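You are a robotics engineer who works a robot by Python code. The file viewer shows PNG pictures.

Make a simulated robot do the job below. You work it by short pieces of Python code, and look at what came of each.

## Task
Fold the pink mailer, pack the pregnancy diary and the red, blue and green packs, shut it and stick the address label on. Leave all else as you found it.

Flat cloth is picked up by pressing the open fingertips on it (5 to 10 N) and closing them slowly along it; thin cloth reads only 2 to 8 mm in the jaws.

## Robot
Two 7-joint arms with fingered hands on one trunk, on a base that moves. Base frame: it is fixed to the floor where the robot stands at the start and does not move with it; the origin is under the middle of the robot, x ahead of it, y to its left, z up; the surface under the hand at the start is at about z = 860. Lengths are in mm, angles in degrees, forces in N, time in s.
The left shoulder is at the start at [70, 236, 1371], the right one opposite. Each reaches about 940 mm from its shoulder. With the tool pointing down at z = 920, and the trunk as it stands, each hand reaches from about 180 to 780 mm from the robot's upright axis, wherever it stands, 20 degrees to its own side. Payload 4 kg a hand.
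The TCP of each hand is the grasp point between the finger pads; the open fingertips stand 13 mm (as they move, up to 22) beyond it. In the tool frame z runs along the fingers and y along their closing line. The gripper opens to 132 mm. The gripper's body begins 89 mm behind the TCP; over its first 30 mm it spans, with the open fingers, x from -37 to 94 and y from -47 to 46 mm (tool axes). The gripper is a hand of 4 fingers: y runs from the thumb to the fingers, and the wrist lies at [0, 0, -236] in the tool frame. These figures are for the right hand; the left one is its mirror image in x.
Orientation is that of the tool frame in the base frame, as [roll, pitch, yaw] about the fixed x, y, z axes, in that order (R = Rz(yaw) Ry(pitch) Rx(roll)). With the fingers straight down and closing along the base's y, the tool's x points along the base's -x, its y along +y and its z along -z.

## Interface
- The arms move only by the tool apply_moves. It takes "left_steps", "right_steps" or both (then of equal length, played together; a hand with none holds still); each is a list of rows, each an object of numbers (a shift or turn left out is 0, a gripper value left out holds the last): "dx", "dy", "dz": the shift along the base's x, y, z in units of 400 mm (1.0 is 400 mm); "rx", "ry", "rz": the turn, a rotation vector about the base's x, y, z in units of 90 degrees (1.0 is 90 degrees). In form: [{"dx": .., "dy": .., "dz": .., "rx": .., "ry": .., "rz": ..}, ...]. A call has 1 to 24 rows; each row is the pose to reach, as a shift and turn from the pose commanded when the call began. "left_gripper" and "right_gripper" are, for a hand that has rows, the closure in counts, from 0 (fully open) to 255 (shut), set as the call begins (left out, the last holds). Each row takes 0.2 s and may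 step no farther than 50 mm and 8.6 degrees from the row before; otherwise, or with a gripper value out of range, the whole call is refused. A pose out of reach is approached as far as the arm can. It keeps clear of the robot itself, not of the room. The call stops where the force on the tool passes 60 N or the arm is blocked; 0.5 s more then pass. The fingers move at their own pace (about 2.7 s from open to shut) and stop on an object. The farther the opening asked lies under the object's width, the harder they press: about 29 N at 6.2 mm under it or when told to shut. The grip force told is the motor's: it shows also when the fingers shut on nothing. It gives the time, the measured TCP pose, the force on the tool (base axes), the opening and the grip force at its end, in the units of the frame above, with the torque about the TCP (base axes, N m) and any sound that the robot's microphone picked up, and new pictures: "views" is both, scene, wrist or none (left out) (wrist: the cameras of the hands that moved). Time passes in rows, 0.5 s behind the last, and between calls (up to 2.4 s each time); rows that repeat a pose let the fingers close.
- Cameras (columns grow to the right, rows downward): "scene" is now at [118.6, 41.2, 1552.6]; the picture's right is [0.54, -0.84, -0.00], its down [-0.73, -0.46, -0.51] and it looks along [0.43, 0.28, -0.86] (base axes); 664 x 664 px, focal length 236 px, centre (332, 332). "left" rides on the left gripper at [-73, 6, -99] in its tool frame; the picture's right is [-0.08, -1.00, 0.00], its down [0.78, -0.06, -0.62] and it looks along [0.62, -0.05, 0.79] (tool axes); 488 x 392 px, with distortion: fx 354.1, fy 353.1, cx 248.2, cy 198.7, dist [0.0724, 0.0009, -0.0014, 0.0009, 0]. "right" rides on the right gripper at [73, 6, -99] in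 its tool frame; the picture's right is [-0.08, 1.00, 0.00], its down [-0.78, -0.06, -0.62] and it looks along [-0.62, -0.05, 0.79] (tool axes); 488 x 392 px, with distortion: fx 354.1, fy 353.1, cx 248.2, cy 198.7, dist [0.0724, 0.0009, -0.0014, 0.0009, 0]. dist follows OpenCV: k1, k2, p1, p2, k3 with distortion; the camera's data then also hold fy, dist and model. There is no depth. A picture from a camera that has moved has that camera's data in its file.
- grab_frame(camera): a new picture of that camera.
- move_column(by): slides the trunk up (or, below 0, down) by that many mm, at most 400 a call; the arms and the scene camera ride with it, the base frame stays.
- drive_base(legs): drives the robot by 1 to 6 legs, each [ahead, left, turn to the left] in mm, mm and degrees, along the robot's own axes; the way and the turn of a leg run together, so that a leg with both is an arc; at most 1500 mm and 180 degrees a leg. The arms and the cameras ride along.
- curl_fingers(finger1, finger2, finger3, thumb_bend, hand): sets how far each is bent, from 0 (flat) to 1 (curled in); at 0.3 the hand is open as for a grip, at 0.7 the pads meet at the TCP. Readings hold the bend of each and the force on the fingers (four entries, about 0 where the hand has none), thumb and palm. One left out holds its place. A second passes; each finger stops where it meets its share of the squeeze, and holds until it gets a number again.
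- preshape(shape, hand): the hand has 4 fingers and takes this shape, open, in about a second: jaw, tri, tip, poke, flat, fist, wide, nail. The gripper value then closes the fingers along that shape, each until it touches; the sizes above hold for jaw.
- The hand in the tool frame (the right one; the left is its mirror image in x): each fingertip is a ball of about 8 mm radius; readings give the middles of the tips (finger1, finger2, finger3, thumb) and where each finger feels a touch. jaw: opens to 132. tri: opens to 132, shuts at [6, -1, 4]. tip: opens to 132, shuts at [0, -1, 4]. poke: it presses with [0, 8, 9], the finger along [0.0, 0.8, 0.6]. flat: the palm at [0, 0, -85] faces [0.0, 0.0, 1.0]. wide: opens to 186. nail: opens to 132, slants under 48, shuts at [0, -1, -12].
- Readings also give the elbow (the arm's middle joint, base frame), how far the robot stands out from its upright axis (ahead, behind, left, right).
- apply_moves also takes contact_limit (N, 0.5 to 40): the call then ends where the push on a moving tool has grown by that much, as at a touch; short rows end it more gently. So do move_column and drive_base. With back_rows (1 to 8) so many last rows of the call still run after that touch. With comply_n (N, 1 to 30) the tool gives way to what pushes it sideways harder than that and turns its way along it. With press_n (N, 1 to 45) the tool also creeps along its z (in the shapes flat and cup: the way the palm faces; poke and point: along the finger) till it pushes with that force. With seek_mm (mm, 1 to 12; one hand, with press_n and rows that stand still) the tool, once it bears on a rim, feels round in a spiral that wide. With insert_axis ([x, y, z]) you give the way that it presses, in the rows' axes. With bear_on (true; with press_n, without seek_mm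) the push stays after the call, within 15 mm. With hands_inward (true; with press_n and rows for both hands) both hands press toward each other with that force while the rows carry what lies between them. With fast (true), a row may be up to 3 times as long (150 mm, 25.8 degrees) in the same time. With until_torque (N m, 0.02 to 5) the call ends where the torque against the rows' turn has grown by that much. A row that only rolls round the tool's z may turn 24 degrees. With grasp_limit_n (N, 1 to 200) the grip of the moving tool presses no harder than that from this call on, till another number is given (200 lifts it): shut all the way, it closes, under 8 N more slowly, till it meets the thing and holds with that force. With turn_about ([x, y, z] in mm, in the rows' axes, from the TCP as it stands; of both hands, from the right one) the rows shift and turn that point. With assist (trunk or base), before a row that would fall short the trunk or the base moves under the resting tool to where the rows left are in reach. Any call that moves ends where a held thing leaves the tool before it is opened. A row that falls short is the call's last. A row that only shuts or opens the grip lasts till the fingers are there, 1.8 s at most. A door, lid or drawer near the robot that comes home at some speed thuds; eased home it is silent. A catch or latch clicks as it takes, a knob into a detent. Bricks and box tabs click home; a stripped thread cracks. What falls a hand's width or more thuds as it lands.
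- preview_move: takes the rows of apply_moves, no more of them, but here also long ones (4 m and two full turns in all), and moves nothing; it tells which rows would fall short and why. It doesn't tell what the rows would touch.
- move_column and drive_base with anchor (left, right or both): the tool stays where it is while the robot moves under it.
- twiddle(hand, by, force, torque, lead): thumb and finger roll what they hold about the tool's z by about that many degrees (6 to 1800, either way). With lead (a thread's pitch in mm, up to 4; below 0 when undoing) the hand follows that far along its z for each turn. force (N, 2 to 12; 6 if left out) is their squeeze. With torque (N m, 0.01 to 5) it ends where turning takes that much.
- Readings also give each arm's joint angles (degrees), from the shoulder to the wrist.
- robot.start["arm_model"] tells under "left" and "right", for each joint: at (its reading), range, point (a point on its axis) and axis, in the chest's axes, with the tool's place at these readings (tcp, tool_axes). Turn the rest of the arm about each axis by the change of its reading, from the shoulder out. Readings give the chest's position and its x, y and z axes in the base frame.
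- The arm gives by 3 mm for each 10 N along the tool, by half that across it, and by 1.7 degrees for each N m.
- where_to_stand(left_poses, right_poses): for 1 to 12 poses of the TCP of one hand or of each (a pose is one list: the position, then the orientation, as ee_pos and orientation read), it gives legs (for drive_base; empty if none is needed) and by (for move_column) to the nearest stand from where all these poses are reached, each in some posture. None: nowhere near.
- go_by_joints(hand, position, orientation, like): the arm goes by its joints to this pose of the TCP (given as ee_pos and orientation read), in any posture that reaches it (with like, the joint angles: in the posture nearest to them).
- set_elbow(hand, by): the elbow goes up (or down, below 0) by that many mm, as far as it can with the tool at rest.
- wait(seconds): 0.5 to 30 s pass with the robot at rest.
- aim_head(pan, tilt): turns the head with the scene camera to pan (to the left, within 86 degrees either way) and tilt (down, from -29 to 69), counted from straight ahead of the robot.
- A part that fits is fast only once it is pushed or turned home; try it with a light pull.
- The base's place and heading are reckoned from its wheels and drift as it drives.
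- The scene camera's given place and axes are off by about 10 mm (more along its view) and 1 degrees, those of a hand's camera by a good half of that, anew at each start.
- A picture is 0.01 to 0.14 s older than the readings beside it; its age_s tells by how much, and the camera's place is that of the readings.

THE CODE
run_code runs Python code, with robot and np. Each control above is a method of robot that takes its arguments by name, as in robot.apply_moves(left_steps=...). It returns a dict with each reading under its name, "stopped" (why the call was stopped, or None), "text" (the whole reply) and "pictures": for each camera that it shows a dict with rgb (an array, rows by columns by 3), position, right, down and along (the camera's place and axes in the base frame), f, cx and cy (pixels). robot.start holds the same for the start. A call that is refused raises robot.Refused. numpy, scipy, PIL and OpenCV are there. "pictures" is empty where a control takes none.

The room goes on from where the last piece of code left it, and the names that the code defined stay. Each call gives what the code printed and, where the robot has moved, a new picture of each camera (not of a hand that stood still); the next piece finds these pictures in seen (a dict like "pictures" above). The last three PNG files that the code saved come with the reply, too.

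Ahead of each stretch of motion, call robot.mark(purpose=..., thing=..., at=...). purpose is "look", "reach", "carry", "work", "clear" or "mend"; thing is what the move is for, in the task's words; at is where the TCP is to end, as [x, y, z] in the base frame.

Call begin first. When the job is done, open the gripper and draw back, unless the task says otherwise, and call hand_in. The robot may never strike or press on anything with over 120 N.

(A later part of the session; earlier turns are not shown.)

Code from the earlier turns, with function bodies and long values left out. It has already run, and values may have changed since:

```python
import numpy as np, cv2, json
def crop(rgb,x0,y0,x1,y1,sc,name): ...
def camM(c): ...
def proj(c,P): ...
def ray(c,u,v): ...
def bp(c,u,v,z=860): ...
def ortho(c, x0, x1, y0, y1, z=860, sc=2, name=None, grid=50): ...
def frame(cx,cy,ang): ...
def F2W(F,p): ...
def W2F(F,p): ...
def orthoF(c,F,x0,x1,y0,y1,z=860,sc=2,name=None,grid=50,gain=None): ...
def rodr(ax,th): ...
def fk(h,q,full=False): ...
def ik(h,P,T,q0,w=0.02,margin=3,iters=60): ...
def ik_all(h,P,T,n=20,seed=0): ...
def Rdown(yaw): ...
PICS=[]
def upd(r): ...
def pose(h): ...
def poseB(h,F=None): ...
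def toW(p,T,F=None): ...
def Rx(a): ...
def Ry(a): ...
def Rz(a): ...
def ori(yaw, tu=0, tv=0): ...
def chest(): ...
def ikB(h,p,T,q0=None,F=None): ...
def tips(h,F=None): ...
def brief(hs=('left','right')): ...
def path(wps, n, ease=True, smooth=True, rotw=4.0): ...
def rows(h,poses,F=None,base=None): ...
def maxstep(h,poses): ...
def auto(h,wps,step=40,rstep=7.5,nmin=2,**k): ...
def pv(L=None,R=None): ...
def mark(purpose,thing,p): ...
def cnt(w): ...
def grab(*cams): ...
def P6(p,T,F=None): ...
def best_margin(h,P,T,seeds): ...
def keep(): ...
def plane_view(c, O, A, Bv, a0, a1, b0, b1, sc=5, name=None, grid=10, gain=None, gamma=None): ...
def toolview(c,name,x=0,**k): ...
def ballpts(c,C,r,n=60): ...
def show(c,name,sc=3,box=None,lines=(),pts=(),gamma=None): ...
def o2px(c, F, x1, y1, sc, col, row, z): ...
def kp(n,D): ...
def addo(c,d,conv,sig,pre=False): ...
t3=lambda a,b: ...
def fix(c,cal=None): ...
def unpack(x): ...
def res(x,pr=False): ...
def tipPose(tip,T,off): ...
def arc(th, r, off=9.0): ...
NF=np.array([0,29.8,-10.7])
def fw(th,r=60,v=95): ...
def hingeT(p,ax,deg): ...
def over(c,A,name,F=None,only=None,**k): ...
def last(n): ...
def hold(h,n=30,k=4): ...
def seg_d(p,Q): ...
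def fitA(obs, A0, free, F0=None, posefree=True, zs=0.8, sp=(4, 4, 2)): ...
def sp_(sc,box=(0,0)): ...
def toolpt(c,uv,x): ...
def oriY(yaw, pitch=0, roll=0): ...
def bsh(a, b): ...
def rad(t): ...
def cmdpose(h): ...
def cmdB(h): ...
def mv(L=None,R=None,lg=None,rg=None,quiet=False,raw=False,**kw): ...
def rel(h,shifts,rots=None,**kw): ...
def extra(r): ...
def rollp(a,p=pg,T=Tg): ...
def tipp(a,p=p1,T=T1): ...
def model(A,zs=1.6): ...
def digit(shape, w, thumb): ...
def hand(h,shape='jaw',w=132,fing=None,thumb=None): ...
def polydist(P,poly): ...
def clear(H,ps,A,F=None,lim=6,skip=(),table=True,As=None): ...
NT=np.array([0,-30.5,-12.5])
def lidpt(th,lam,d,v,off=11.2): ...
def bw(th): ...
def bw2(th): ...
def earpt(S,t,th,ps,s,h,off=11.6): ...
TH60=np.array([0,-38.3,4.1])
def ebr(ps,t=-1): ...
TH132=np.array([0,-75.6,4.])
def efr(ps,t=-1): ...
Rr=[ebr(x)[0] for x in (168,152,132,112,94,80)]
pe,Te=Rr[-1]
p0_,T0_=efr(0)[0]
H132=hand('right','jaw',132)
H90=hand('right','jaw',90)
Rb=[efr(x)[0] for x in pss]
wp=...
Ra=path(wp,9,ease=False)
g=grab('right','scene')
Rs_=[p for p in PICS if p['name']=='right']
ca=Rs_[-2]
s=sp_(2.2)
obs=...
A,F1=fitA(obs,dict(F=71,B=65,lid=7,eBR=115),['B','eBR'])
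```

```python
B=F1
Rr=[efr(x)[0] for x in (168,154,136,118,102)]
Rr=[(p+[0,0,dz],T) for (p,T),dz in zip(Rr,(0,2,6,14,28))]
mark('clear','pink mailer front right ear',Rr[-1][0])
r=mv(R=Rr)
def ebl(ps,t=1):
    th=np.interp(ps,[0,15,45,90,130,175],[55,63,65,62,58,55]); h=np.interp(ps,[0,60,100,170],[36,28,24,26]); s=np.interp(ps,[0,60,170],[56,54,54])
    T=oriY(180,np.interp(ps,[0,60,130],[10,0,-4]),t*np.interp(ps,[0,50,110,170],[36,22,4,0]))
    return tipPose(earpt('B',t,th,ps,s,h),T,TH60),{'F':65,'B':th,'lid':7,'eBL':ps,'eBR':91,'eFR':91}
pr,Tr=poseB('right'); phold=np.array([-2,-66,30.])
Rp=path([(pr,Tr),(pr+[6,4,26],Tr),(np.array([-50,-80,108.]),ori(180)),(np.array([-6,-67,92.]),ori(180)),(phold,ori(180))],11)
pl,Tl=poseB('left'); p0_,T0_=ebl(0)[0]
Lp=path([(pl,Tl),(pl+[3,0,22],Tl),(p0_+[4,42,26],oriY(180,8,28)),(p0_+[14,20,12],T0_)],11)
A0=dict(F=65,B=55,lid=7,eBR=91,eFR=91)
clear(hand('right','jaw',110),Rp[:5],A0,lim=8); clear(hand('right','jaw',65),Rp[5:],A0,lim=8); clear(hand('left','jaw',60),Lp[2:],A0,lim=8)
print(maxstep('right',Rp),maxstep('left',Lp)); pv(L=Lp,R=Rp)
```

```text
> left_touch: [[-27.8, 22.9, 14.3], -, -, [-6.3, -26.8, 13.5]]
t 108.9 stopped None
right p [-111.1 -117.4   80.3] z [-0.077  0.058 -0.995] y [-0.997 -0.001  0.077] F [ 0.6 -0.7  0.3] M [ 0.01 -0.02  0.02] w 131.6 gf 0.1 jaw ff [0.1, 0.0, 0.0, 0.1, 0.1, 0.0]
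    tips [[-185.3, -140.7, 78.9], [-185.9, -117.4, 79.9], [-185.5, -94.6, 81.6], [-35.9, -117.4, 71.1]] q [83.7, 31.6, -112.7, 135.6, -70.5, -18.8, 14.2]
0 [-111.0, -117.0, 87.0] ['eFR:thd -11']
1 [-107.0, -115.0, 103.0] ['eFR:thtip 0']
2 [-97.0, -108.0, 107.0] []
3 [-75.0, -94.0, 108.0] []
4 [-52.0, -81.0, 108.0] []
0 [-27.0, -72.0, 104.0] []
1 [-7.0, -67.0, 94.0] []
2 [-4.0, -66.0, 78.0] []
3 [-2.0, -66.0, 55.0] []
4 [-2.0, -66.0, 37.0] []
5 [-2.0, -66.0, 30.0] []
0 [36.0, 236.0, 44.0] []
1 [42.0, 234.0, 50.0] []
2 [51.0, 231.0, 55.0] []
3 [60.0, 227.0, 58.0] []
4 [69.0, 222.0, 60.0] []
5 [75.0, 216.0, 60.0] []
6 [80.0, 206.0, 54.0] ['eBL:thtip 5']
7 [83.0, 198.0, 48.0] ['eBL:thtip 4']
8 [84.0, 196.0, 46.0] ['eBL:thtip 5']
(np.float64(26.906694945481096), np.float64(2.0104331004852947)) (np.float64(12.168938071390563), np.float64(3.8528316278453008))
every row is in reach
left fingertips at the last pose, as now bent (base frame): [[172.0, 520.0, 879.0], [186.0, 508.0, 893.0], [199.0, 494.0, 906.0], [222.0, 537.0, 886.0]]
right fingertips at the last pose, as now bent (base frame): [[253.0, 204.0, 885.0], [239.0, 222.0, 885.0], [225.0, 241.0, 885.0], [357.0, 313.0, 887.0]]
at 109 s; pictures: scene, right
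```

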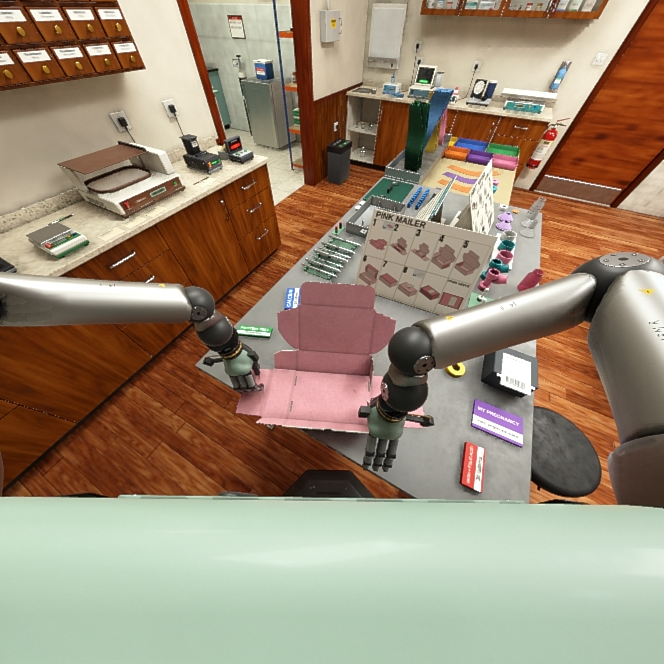

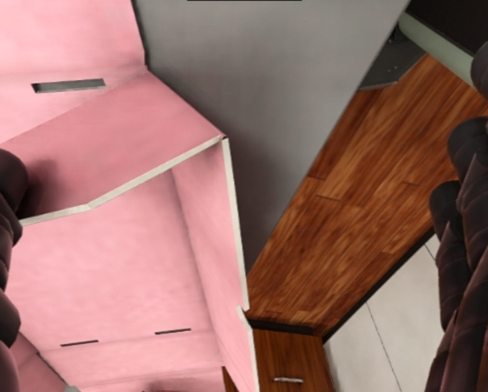

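```python
import inspect
brief()
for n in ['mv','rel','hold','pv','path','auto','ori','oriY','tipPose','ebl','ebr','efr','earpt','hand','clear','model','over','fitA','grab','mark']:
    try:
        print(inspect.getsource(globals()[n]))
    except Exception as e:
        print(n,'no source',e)
print(len(Lp),len(Rp))
for a,b in zip(Lp,Rp): print(np.round(a[0]),np.round(b[0]))
```

```text
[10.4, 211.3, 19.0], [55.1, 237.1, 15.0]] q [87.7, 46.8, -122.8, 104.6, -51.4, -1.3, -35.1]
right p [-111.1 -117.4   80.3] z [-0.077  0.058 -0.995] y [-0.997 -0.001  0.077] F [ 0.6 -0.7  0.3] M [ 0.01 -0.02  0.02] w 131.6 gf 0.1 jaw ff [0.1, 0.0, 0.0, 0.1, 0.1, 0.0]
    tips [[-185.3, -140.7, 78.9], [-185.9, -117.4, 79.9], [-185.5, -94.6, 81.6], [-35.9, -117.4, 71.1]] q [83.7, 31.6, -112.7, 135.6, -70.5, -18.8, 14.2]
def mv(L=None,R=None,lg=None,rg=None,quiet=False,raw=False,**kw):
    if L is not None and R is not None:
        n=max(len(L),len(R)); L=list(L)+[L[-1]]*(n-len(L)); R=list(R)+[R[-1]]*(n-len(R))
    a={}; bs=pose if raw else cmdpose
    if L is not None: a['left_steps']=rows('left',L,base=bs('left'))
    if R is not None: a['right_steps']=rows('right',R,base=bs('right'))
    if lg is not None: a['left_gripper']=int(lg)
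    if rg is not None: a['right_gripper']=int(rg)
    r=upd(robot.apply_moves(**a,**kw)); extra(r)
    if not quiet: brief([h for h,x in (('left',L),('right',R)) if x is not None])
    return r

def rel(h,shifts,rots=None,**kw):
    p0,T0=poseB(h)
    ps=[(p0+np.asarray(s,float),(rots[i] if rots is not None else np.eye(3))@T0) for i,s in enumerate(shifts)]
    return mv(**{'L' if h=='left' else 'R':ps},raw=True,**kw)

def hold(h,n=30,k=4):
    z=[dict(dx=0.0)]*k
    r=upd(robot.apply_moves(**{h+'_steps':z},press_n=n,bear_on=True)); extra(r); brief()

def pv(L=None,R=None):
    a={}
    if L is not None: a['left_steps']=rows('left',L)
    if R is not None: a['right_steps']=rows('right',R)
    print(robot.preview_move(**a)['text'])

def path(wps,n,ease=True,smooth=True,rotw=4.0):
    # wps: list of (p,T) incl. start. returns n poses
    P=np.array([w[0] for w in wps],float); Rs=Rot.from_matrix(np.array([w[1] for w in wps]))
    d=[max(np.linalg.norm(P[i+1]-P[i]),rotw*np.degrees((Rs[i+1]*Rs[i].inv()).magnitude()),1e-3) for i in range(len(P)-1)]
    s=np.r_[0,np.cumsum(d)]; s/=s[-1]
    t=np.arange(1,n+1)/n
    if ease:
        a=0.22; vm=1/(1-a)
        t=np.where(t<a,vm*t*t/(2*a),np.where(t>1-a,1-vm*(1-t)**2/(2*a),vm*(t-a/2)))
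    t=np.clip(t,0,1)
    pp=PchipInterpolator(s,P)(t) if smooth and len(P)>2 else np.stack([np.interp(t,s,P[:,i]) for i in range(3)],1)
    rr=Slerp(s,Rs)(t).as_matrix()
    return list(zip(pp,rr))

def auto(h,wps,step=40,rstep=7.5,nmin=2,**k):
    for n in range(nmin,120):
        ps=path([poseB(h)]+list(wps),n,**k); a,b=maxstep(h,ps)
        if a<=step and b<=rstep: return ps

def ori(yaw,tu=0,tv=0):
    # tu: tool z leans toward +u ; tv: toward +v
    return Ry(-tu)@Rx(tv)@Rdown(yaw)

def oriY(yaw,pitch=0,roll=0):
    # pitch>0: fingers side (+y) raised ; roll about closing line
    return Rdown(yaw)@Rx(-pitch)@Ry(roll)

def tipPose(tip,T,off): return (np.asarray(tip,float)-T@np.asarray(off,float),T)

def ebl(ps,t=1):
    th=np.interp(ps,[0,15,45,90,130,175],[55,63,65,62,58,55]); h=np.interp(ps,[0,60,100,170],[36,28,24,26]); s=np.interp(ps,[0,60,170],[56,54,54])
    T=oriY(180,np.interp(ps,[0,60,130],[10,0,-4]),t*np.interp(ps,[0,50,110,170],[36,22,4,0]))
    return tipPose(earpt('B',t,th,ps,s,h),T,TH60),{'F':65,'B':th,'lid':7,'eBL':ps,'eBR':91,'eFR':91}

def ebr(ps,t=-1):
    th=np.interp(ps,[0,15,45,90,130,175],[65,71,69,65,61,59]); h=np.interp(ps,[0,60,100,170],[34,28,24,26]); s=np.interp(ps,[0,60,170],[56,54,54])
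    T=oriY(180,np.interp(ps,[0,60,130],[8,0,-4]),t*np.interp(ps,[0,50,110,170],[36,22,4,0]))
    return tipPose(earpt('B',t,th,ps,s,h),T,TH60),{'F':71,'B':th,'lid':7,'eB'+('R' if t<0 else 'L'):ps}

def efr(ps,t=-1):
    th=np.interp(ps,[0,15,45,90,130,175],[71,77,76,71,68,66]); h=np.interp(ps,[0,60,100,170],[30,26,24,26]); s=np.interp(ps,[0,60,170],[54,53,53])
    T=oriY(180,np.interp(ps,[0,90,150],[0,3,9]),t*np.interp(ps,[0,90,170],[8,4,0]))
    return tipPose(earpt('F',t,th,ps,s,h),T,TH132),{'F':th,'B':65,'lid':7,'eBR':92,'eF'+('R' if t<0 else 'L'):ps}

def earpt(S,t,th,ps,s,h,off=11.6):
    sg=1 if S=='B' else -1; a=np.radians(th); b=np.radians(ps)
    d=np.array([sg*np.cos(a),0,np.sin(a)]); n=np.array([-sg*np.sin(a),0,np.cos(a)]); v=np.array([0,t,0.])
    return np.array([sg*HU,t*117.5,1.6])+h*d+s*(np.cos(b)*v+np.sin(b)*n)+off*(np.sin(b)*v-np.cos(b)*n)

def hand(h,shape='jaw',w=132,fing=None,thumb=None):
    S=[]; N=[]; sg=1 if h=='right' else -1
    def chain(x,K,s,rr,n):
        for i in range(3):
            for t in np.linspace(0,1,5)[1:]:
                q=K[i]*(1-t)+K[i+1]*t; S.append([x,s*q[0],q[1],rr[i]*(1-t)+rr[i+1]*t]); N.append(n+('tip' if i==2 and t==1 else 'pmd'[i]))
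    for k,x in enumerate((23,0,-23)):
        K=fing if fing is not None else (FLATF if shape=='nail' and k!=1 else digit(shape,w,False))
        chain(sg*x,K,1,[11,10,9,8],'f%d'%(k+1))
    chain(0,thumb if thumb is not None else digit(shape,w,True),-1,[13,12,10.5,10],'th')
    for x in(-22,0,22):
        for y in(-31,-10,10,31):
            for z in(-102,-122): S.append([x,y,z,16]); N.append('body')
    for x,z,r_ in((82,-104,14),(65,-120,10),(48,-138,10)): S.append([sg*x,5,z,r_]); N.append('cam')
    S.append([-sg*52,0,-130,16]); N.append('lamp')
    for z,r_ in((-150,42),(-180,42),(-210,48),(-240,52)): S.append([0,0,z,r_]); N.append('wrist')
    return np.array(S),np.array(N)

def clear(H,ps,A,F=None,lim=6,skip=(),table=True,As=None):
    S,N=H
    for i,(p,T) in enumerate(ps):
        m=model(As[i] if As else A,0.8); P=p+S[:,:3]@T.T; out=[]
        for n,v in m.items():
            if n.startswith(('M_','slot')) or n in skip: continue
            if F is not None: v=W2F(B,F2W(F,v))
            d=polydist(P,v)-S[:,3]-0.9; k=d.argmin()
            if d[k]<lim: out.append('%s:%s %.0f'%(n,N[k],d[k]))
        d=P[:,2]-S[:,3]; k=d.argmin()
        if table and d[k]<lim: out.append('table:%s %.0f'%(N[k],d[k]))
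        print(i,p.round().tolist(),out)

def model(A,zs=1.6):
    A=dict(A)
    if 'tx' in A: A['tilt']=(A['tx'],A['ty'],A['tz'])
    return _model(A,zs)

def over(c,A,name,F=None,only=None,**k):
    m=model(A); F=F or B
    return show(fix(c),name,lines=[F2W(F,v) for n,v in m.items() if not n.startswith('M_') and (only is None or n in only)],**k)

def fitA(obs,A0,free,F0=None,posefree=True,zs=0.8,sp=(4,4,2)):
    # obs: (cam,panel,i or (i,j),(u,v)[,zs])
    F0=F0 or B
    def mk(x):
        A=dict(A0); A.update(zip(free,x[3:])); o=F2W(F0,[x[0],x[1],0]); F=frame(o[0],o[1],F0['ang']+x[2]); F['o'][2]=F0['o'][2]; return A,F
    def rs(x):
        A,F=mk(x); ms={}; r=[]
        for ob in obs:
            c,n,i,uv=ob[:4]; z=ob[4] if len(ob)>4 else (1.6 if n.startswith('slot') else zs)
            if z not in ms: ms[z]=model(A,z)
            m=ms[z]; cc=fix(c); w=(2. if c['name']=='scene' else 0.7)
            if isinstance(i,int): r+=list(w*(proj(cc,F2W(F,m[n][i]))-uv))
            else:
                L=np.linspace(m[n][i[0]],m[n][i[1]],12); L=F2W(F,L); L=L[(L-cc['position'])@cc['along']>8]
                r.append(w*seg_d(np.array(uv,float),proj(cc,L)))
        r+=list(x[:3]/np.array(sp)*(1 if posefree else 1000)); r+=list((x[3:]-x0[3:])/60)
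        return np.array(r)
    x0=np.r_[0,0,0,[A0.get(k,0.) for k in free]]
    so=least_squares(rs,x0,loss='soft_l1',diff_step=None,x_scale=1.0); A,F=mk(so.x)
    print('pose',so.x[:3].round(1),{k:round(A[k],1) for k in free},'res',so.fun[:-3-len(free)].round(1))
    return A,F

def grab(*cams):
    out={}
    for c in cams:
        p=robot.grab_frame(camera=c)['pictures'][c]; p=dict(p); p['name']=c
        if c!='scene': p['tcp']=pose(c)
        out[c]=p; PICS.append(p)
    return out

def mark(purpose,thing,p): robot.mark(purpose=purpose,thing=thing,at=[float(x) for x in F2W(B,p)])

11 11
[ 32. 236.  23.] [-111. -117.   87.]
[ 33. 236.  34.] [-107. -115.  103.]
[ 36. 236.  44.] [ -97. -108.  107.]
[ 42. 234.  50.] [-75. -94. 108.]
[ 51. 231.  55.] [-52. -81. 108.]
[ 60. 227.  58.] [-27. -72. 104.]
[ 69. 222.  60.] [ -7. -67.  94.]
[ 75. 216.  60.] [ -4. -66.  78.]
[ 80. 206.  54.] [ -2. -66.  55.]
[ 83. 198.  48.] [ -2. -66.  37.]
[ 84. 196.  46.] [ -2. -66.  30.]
at 109 s; pictures: none, as the robot has not moved
```

```python
G=grab('scene','left','right')
A={'F':65,'B':55,'lid':7,'eBR':91,'eFR':91}
over(G['scene'],A,'s.png',sc=3,box=(180,150,520,450))
over(G['left'],A,'l.png',sc=2)
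over(G['right'],A,'r.png',sc=2)
print(p0_, TH60,TH132,NF,NT)
```

```text
[ 69.50876422 175.90991953  34.35328959] [  0.  -38.3   4.1] [  0.  -75.6   4. ] [  0.   29.8 -10.7] [  0.  -30.5 -12.5]
at 109 s; pictures: s.png, l.png, r.png
```

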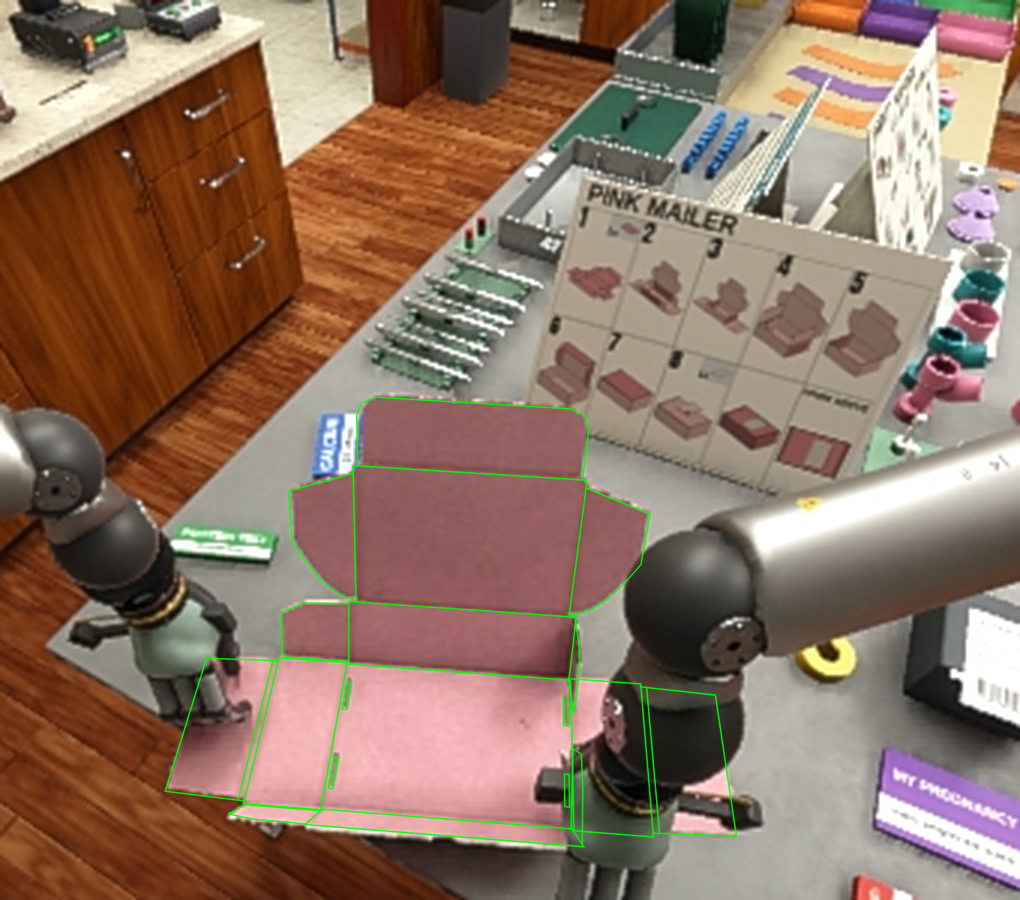

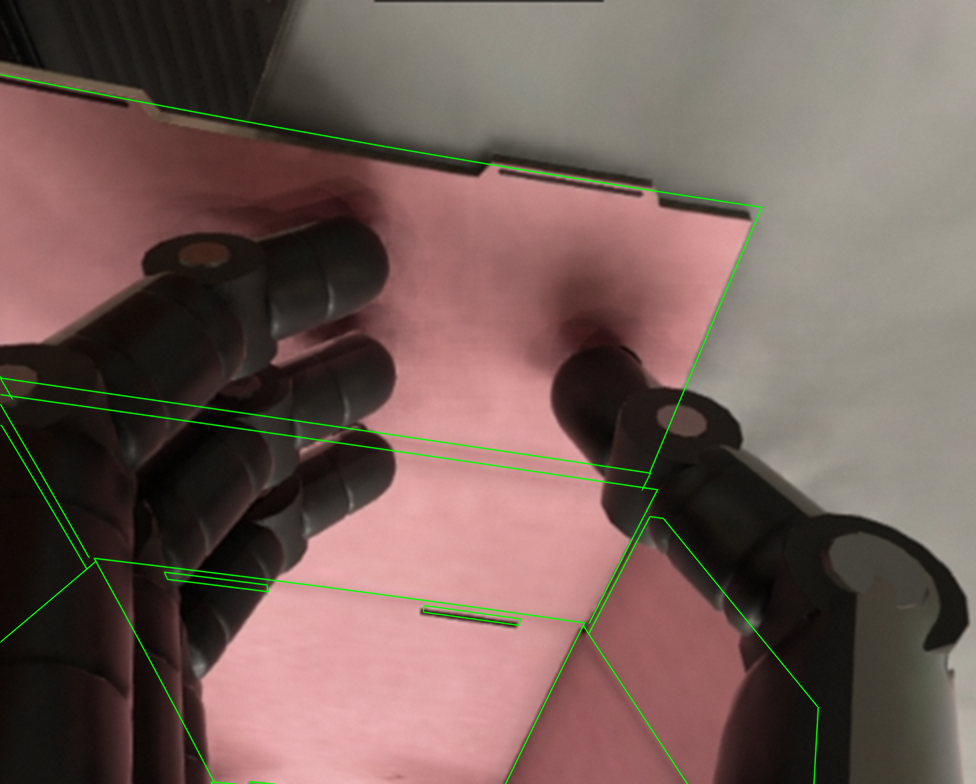

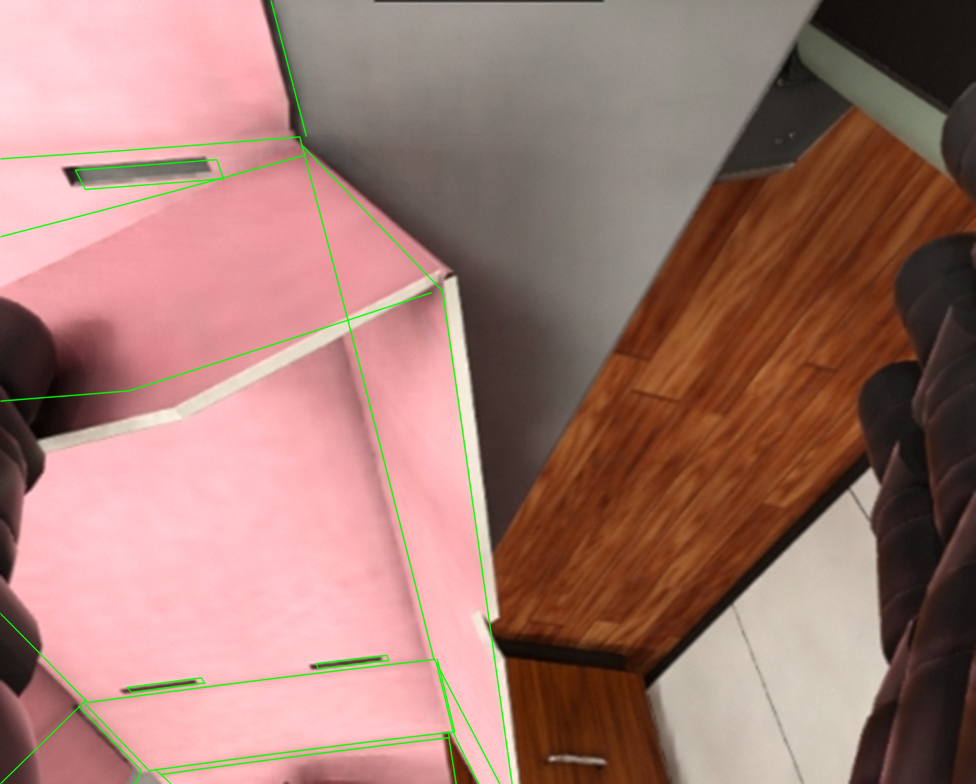

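```python
mark('reach','mailer base and back-left ear',Lp[-1][0])
r=mv(L=Lp,R=Rp,lg=cnt(60),rg=cnt(60))
mark('work','hold mailer base down',[-2,-66,17])
r=rel('right',[(0,0,-4),(0,0,-7)]+[(0,0,-8)]*4,press_n=30,bear_on=True)
G=grab('scene','left','right')
over(G['scene'],A,'s.png',sc=3,box=(180,150,520,450))
over(G['left'],A,'l.png',sc=2)
over(G['right'],A,'r.png',sc=2)
```

```text
t 112.2 stopped None
left p [ 81.3 196.8  45.9] z [-0.146 -0.596 -0.789] y [-0.984  0.006  0.178] F [-0.3  0.1  0.8] M [0.03 0.01 0.03] w 59.8 gf 0.2 jaw ff [0.1, 0.1, 0.1, 0.1, 0.0, 0.0]
    tips [[40.9, 212.0, 35.5], [44.0, 193.5, 48.7], [45.1, 175.4, 62.6], [119.4, 194.0, 35.8]] q [81.6, 47.8, -116.6, 86.8, -41.4, 30.9, -47.7]
right p [ -0.8 -65.8  31.1] z [-0.002 -0.    -1.   ] y [-1.    -0.     0.002] F [-0.8 -0.2 -0.7] M [-0.01  0.02 -0.02] w 59.5 gf 0.0 jaw ff [0.0, 0.0, 0.0, 0.0, 0.0, 0.1]
    tips [[-38.7, -88.4, 26.6], [-38.5, -65.9, 26.3], [-39.5, -42.7, 25.9], [38.7, -66.0, 27.0]] q [83.3, 19.6, -115.4, 110.5, -66.0, -15.3, 2.8]
   > left_mean force: [-0.01, 0.01, -0.08]
   > right_mean force: [1.41, -3.94, 30.16]
   > right_touch: [[21.7, 38.4, 14.2], [-1.4, 38.9, 14.1], [-24.2, 39.0, 14.2], [-1.8, -44.3, 12.3]]
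t 113.9 stopped None
right p [  1.2 -66.2  15.1] z [-0.009 -0.002 -1.   ] y [-1.    -0.     0.009] F [-1.  -5.  29.9] M [-0.02  0.29  0.01] w 59.9 gf 0.0 jaw ff [5.7, 6.5, 6.9, 0.0, 11.3, 0.0]
    tips [[-36.8, -88.8, 10.9], [-36.6, -66.3, 10.5], [-37.6, -43.1, 10.1], [40.9, -66.7, 11.9]] q [81.5, 19.3, -116.1, 107.8, -64.6, -15.9, 0.4]
at 114 s; pictures: scene, right, left, s.png, l.png, r.png
```

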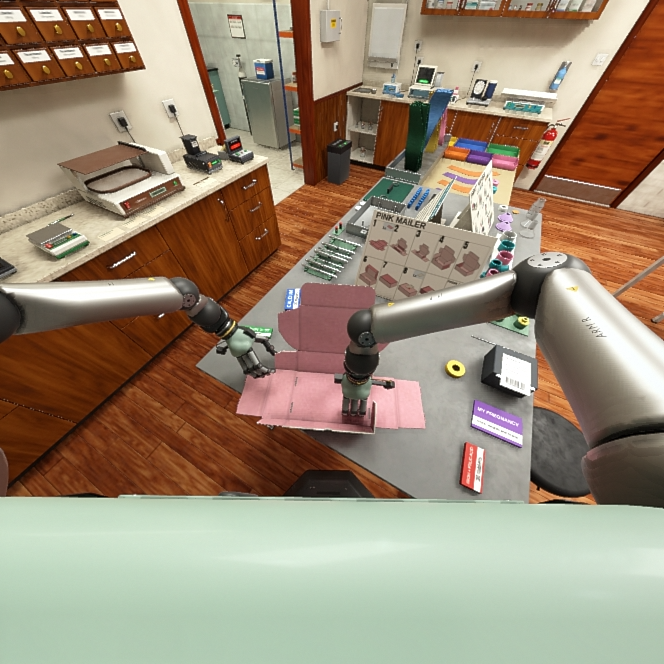

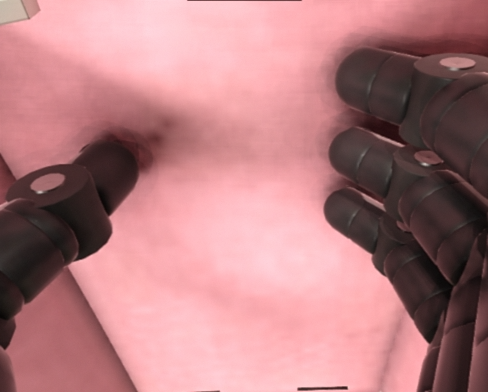

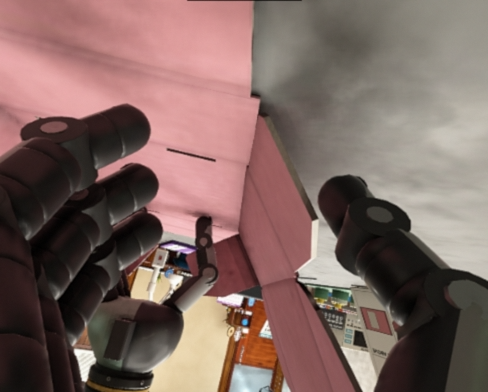

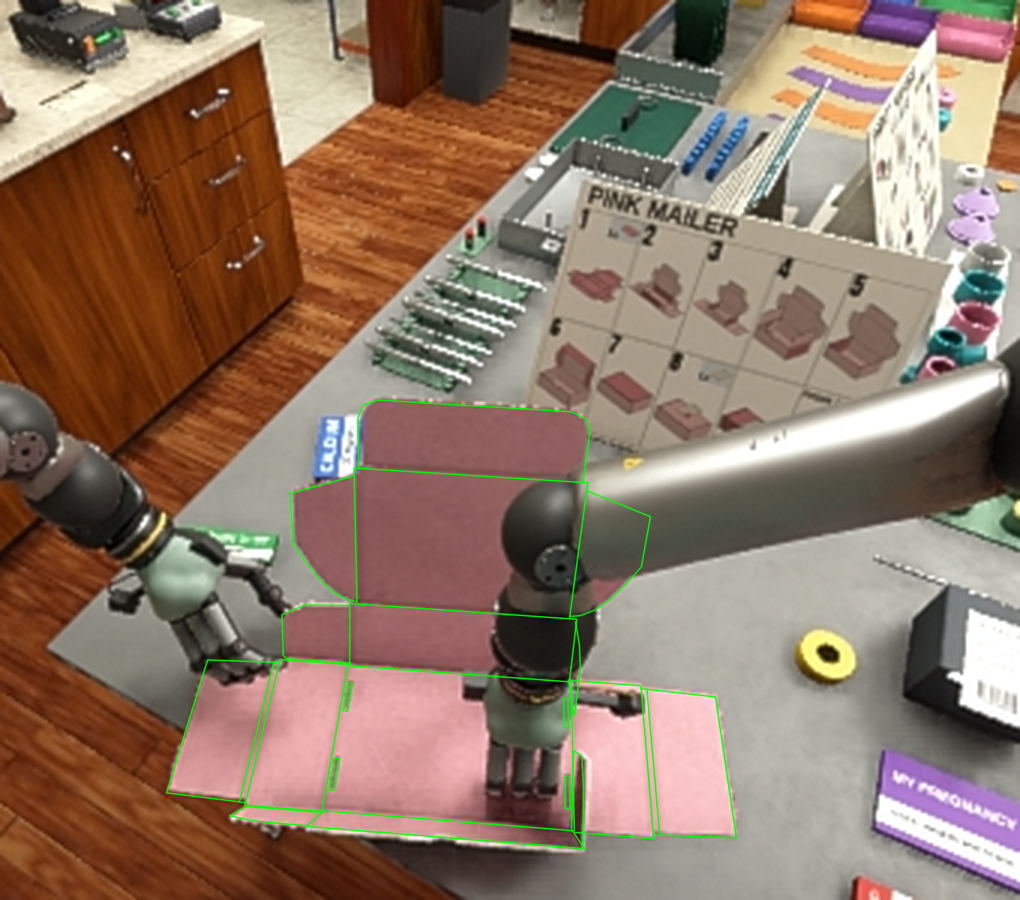

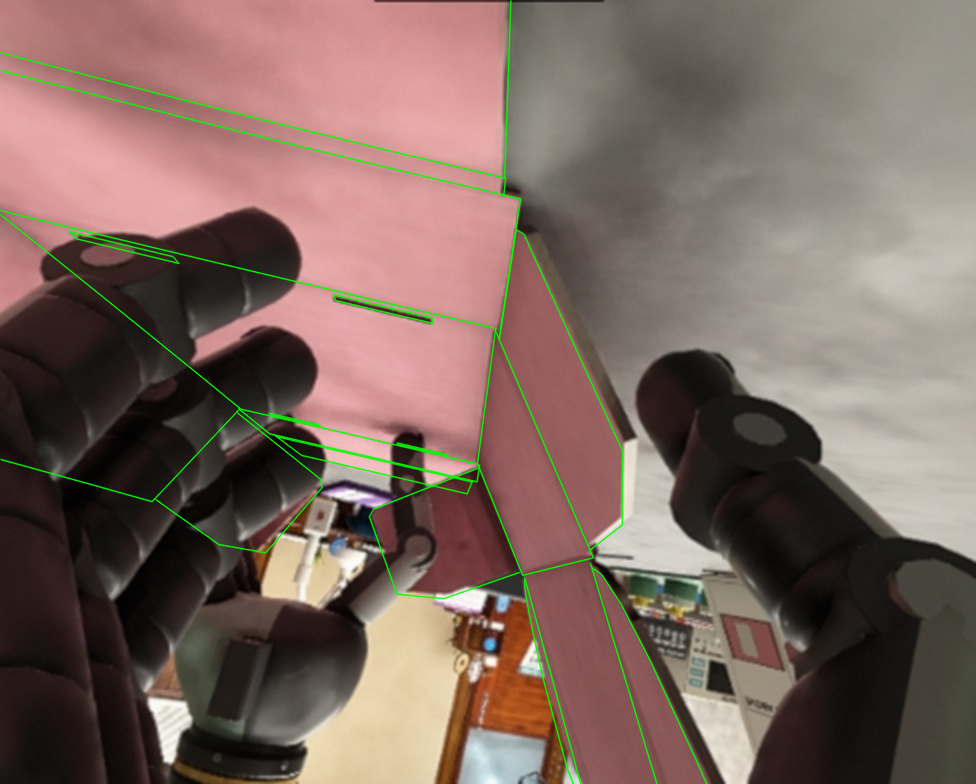

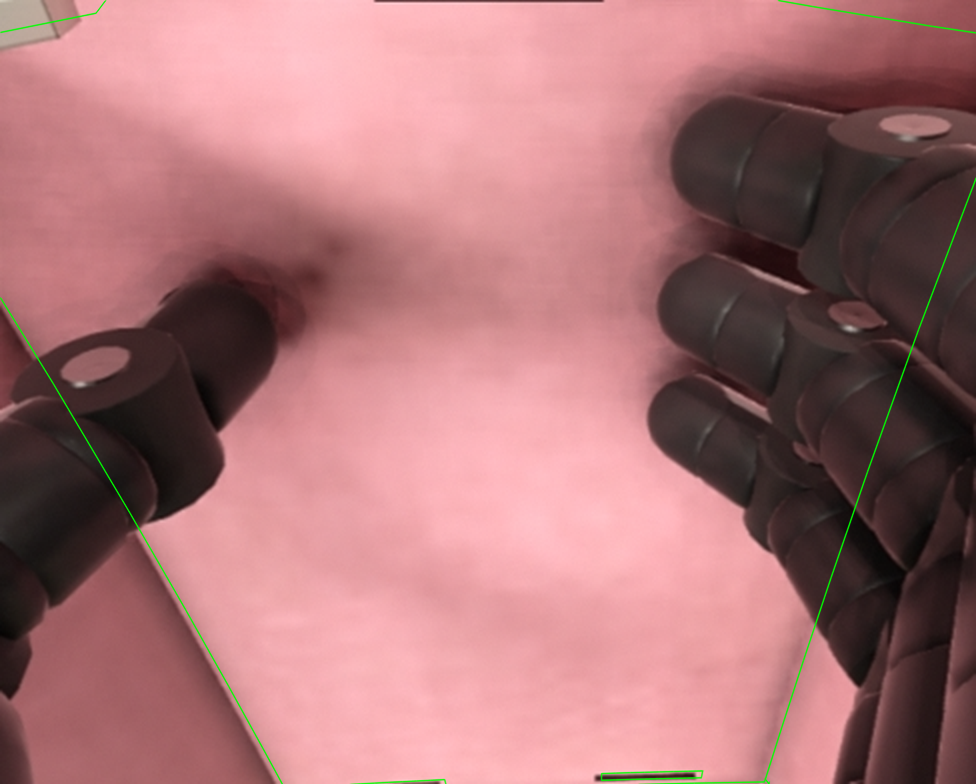

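```python
(p0_,T0_),A0_=ebl(0)
seq=[4,14,28,44,60,76,92,108,122,136,151,162,169,173]
Lp=[(p0_+[9,12,6],T0_),(p0_+[5,2,0],T0_)]+[ebl(s)[0] for s in seq]
As=[A0_,A0_]+[ebl(s)[1] for s in seq]
print(maxstep('left',Lp))
clear(hand('left','jaw',60),Lp,A,As=As,lim=4)
pv(L=Lp)
# way back and round to the front-left ear
back=[168,150,128,104,80]
for s in back: print(s,ebl(s)[0][0].round())
print(efr(0,1)[0][0].round(), efr(173,1)[0][0].round())
```

```text
(np.float64(16.27581299054135), np.float64(5.386052064201051))
0 [79.0, 188.0, 40.0] ['eBL:thtip 4']
1 [75.0, 178.0, 34.0] ['eBL:thtip 4']
2 [65.0, 176.0, 37.0] ['eBL:thtip -0']
3 [53.0, 176.0, 41.0] ['eBL:thtip -0']
4 [39.0, 174.0, 45.0] ['eBL:thtip -0']
5 [24.0, 166.0, 47.0] ['eBL:thtip -0']
6 [14.0, 156.0, 49.0] ['eBL:thtip -0']
7 [6.0, 143.0, 51.0] ['eBL:thtip -0']
8 [2.0, 128.0, 52.0] ['eBL:thtip -0']
9 [2.0, 112.0, 52.0] ['eBL:thtip -0']
10 [6.0, 99.0, 51.0] ['eBL:thtip -0']
11 [13.0, 87.0, 49.0] ['eBL:thtip -0']
12 [22.0, 76.0, 44.0] ['eBL:thtip -0']
13 [30.0, 70.0, 40.0] ['eBL:thtip -0']
14 [35.0, 67.0, 37.0] ['eBL:thtip -0']
15 [38.0, 65.0, 35.0] ['eBL:thtip -0']
every row is in reach
left fingertips at the last pose, as now bent (base frame): [[205.0, 391.0, 887.0], [220.0, 373.0, 887.0], [233.0, 354.0, 887.0], [280.0, 420.0, 893.0]]
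168 [34. 67. 37.]
150 [21. 77. 45.]
128 [ 9. 94. 50.]
104 [  2. 116.  52.]
80 [  5. 139.  51.]
[-173.  172.   30.] [-145.   66.   48.]
at 114 s; pictures: scene
```

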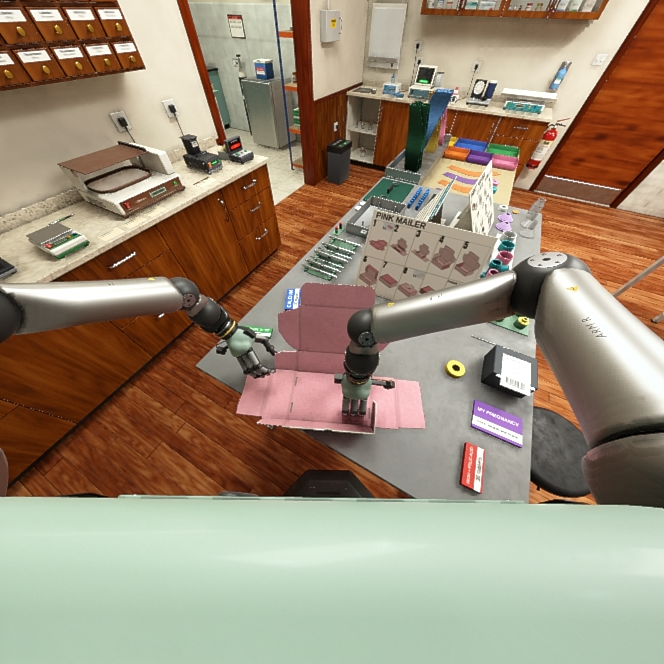

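```python
def ebl(ps,t=1):
    th=np.interp(ps,[0,15,45,90,130,175],[55,63,65,62,58,55]); h=np.interp(ps,[0,60,100,170],[36,28,24,26]); s=np.interp(ps,[0,60,170],[56,54,54])
    T=oriY(180,np.interp(ps,[0,60,130],[10,0,-4]),t*np.interp(ps,[0,50,110,170],[36,22,6,5]))
    return tipPose(earpt('B',t,th,ps,s,h),T,TH60),{'F':65,'B':th,'lid':7,'eBL':ps,'eBR':91,'eFR':91}
Lp=[(p0_+[9,12,6],T0_),(p0_+[5,2,0],T0_)]+[ebl(s)[0] for s in seq]
mark('work','fold back-left ear of mailer',Lp[-1][0])
r=mv(L=Lp)
G=grab('scene','left','right')
A=dict(ebl(173)[1])
over(G['scene'],A,'s.png',sc=3,box=(180,150,520,450))
over(G['left'],A,'l.png',sc=2)
brief(['right'])
```

```text
> left_touch: [-, -, -, [6.4, -44.8, 14.0]]
   > right_touch: [[22.6, 39.1, 14.0], [0.2, 39.6, 14.2], [-23.6, 38.0, 14.0], [0.4, -44.3, 14.5]]
t 118.3 stopped None
left p [40.2 65.9 33. ] z [ 0.071 -0.091 -0.993] y [-0.997 -0.003 -0.071] F [-1.  -0.6  0.7] M [ 0.06 -0.01  0.01] w 60.5 gf 0.0 jaw ff [0.1, 0.0, 0.0, 0.0, 1.2, 0.0]
    tips [[2.7, 87.6, 23.3], [2.1, 65.0, 26.1], [2.1, 42.1, 27.6], [79.8, 65.5, 31.8]] q [84.7, 22.6, -115.6, 106.8, -58.6, -15.5, -12.6]
t 118.3 stopped None
right p [  1.  -66.1  15.3] z [-0.009 -0.    -1.   ] y [-1.    -0.     0.009] F [-1.5 -2.9 29.3] M [ 0.    0.21 -0.01] w 60.0 gf 0.1 jaw ff [5.0, 6.6, 6.5, 0.1, 11.4, 0.1]
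    tips [[-36.9, -88.7, 11.0], [-36.7, -66.2, 10.7], [-37.7, -43.0, 10.3], [41.6, -66.6, 11.8]] q [81.8, 19.4, -115.9, 108.3, -64.8, -15.8, 0.7]
at 118 s; pictures: scene, left, s.png, l.png
```

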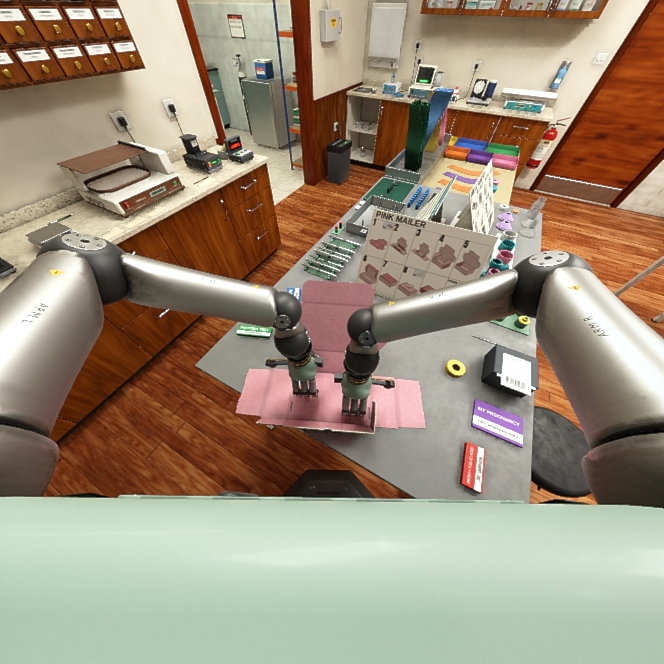

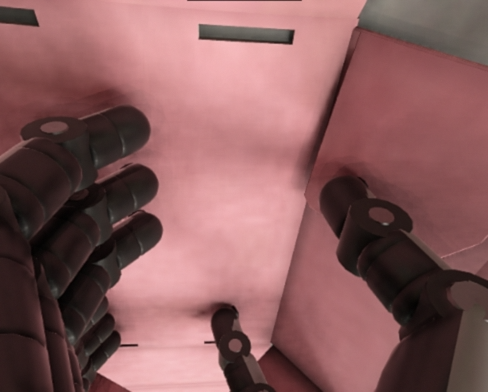

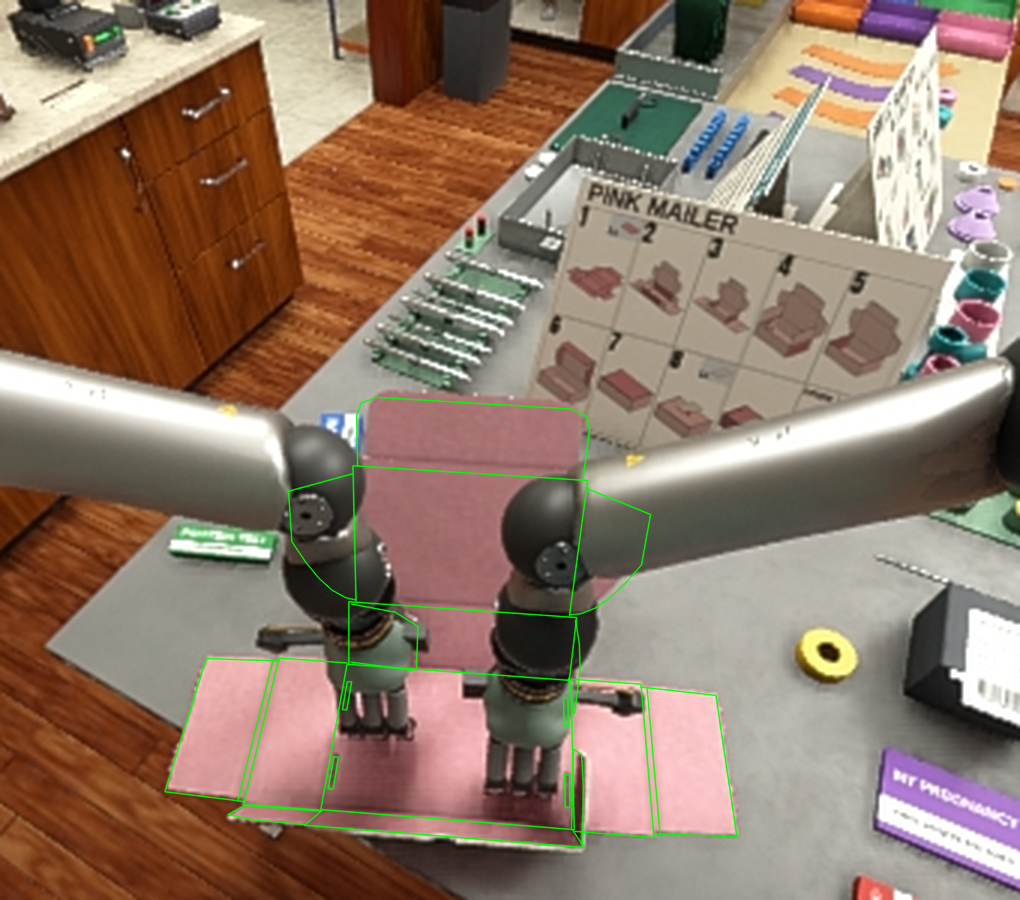

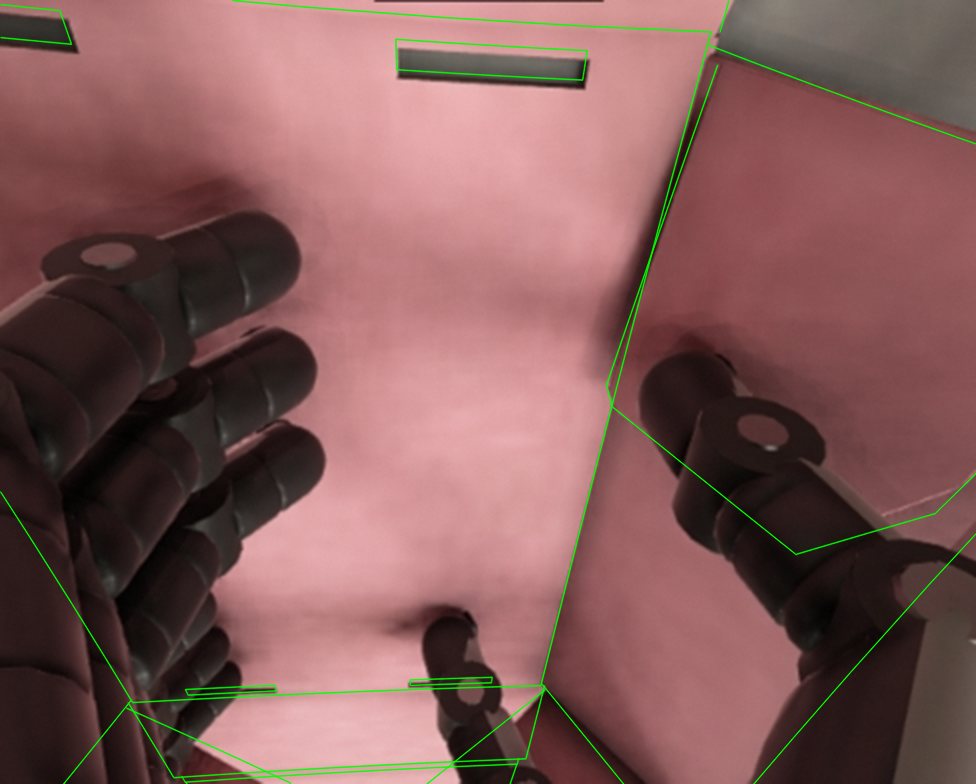

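```python
def efl(ps,t=1,w=60):
    th=np.interp(ps,[0,15,45,90,130,175],[65,71,72,68,65,63]); h=np.interp(ps,[0,60,100,170],[30,26,24,26]); s=np.interp(ps,[0,60,170],[54,53,53])
    T=oriY(180,np.interp(ps,[0,60,90,150],[0,6,9,9]),t*np.interp(ps,[0,90,170],[8,5,5]))
    return tipPose(earpt('F',t,th,ps,s,h),T,TH60 if w==60 else TH132),{'F':th,'B':55,'lid':7,'eBR':91,'eFR':91,'eBL':91,'eFL':ps}
seq=[4,16,30,46,62,78,94,110,124,138,152,163,170,174]
H=hand('left','jaw',60)
clear(H,[efl(s)[0] for s in seq],A,As=[efl(s)[1] for s in seq],lim=8)
back=[168,150,128,104,82]
(pe,Te),Ae=efl(0)
print(pe)
wp=[ebl(82)[0],(np.array([-10,185,54.]),oriY(180,0,14)),(np.array([-45,232,50.]),oriY(180,0,12)),(np.array([-112,226,42.]),oriY(180,0,10)),(pe+[-8,22,3],Te),(pe+[-4,2,0],Te)]
mid=path(wp,8,ease=False)
clear(H,mid,Ae,lim=8)
```

```text
0 [-134.0, 173.0, 30.0] ['eFL:thd -10']
1 [-121.0, 173.0, 35.0] ['eFL:thd -11']
2 [-108.0, 170.0, 40.0] ['eFL:thm -10']
3 [-94.0, 163.0, 44.0] ['eFL:thm -11']
4 [-84.0, 153.0, 48.0] ['eFL:thm -8']
5 [-77.0, 140.0, 52.0] ['F:f3d 7', 'eFL:thm -3']
6 [-73.0, 126.0, 54.0] ['F:f3d 1', 'eFL:thtip -0']
7 [-74.0, 111.0, 55.0] ['F:f3d -0', 'eFL:thtip -0']
8 [-78.0, 98.0, 55.0] ['F:f3d 2', 'eFL:thtip -0']
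9 [-85.0, 86.0, 53.0] ['F:f3d 8', 'eFL:thtip -0']
10 [-93.0, 77.0, 50.0] ['eFL:thtip -0']
11 [-101.0, 71.0, 47.0] ['eFL:thtip -0']
12 [-107.0, 68.0, 44.0] ['eFL:thtip -0']
13 [-110.0, 66.0, 43.0] ['F:thtip 7', 'eFL:thtip -0']
[-137.99171818  172.07060971   27.94696086]
0 [-3.0, 168.0, 54.0] []
1 [-15.0, 196.0, 54.0] []
2 [-33.0, 226.0, 52.0] []
3 [-57.0, 232.0, 49.0] []
4 [-89.0, 229.0, 45.0] []
5 [-118.0, 224.0, 41.0] []
6 [-144.0, 202.0, 33.0] ['eFL:thd 2']
7 [-142.0, 174.0, 28.0] ['eFL:thm -10']
at 118 s; pictures: none, as the robot has not moved
```

```python
def efl(ps,t=1):
    th=np.interp(ps,[0,15,45,90,130,175],[65,71,72,68,65,63]); h=np.interp(ps,[0,60,100,170],[30,26,24,26]); s=np.interp(ps,[0,60,170],[54,53,53])
    T=oriY(180,np.interp(ps,[0,90,150],[-4,3,9]),t*np.interp(ps,[0,90,170],[8,5,4]))
    return tipPose(earpt('F',t,th,ps,s,h),T,TH132),{'F':th,'B':55,'lid':7,'eBR':91,'eFR':91,'eBL':91,'eFL':ps}
H=hand('left','jaw',132)
clear(H,[efl(s)[0] for s in seq],A,As=[efl(s)[1] for s in seq],lim=8)
(pe,Te),Ae=efl(0); print(pe)
L1=[ebl(s)[0] for s in back]+[(np.array([-6,168,54.]),oriY(180,0,14)),(np.array([-20,198,54.]),oriY(180,0,13)),(np.array([-38,220,52.]),oriY(180,0,12))]
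wp=[L1[-1],(np.array([-80,236,50.]),oriY(180,0,12)),(np.array([-150,232,44.]),oriY(180,-2,10)),(pe+[-10,36,5],Te),(pe+[-6,2,0],Te)]
mid=path(wp,8,ease=False)
clear(hand('left','jaw',60),L1[-4:],Ae,lim=8)
for w in(60,96,132): print(w); clear(hand('left','jaw',w),mid,Ae,lim=8)
L2=mid+[efl(s)[0] for s in seq]
print(maxstep('left',L1+L2)); pv(L=L1+mid+[efl(s)[0] for s in seq[::2]])
```

```text
0 [-171.0, 173.0, 25.0] ['eFL:thm -2', 'table:f1tip 4']
1 [-158.0, 173.0, 30.0] ['eFL:thtip -0']
2 [-145.0, 170.0, 35.0] ['eFL:thtip -0']
3 [-132.0, 163.0, 40.0] ['eFL:thtip -0']
4 [-122.0, 153.0, 45.0] ['eFL:thtip -0']
5 [-115.0, 140.0, 49.0] ['eFL:thtip -0']
6 [-111.0, 126.0, 53.0] ['eFL:thtip -0']
7 [-112.0, 111.0, 56.0] ['eFL:thtip 0']
8 [-116.0, 98.0, 57.0] ['eFL:thtip 0']
9 [-122.0, 86.0, 57.0] ['eFL:thtip 0']
10 [-130.0, 76.0, 56.0] ['eFL:thtip 0']
11 [-138.0, 70.0, 52.0] ['eFL:thtip 0']
12 [-144.0, 68.0, 50.0] ['eFL:thtip 0']
13 [-147.0, 66.0, 48.0] ['F:thtip 7', 'eFL:thtip 0']
[-175.38387082  172.0566924    22.56469566]
0 [4.0, 137.0, 52.0] []
1 [-6.0, 168.0, 54.0] []
2 [-20.0, 198.0, 54.0] []
3 [-38.0, 220.0, 52.0] []
60
0 [-61.0, 232.0, 51.0] []
1 [-84.0, 236.0, 50.0] []
2 [-109.0, 235.0, 48.0] []
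3 [-134.0, 234.0, 46.0] []
4 [-157.0, 231.0, 42.0] []
5 [-180.0, 218.0, 32.0] []
6 [-185.0, 200.0, 26.0] ['table:f1tip 7']
7 [-181.0, 174.0, 23.0] ['table:f1tip 4']
96
0 [-61.0, 232.0, 51.0] []
1 [-84.0, 236.0, 50.0] []
2 [-109.0, 235.0, 48.0] []
3 [-134.0, 234.0, 46.0] []
4 [-157.0, 231.0, 42.0] []
5 [-180.0, 218.0, 32.0] []
6 [-185.0, 200.0, 26.0] ['table:f1tip 6']
7 [-181.0, 174.0, 23.0] ['table:f1tip 3']
132
0 [-61.0, 232.0, 51.0] []
1 [-84.0, 236.0, 50.0] []
2 [-109.0, 235.0, 48.0] []
3 [-134.0, 234.0, 46.0] []
4 [-157.0, 231.0, 42.0] []
5 [-180.0, 218.0, 32.0] []
6 [-185.0, 200.0, 26.0] ['table:f1tip 4']
7 [-181.0, 174.0, 23.0] ['eFL:thm 3', 'table:f1tip 1']
(np.float64(33.1058907144937), np.float64(5.999733736188924))
every row is in reach
left fingertips at the last pose, as now bent (base frame): [[57.0, 279.0, 911.0], [72.0, 261.0, 913.0], [86.0, 243.0, 914.0], [133.0, 308.0, 901.0]]
at 118 s; pictures: scene
```

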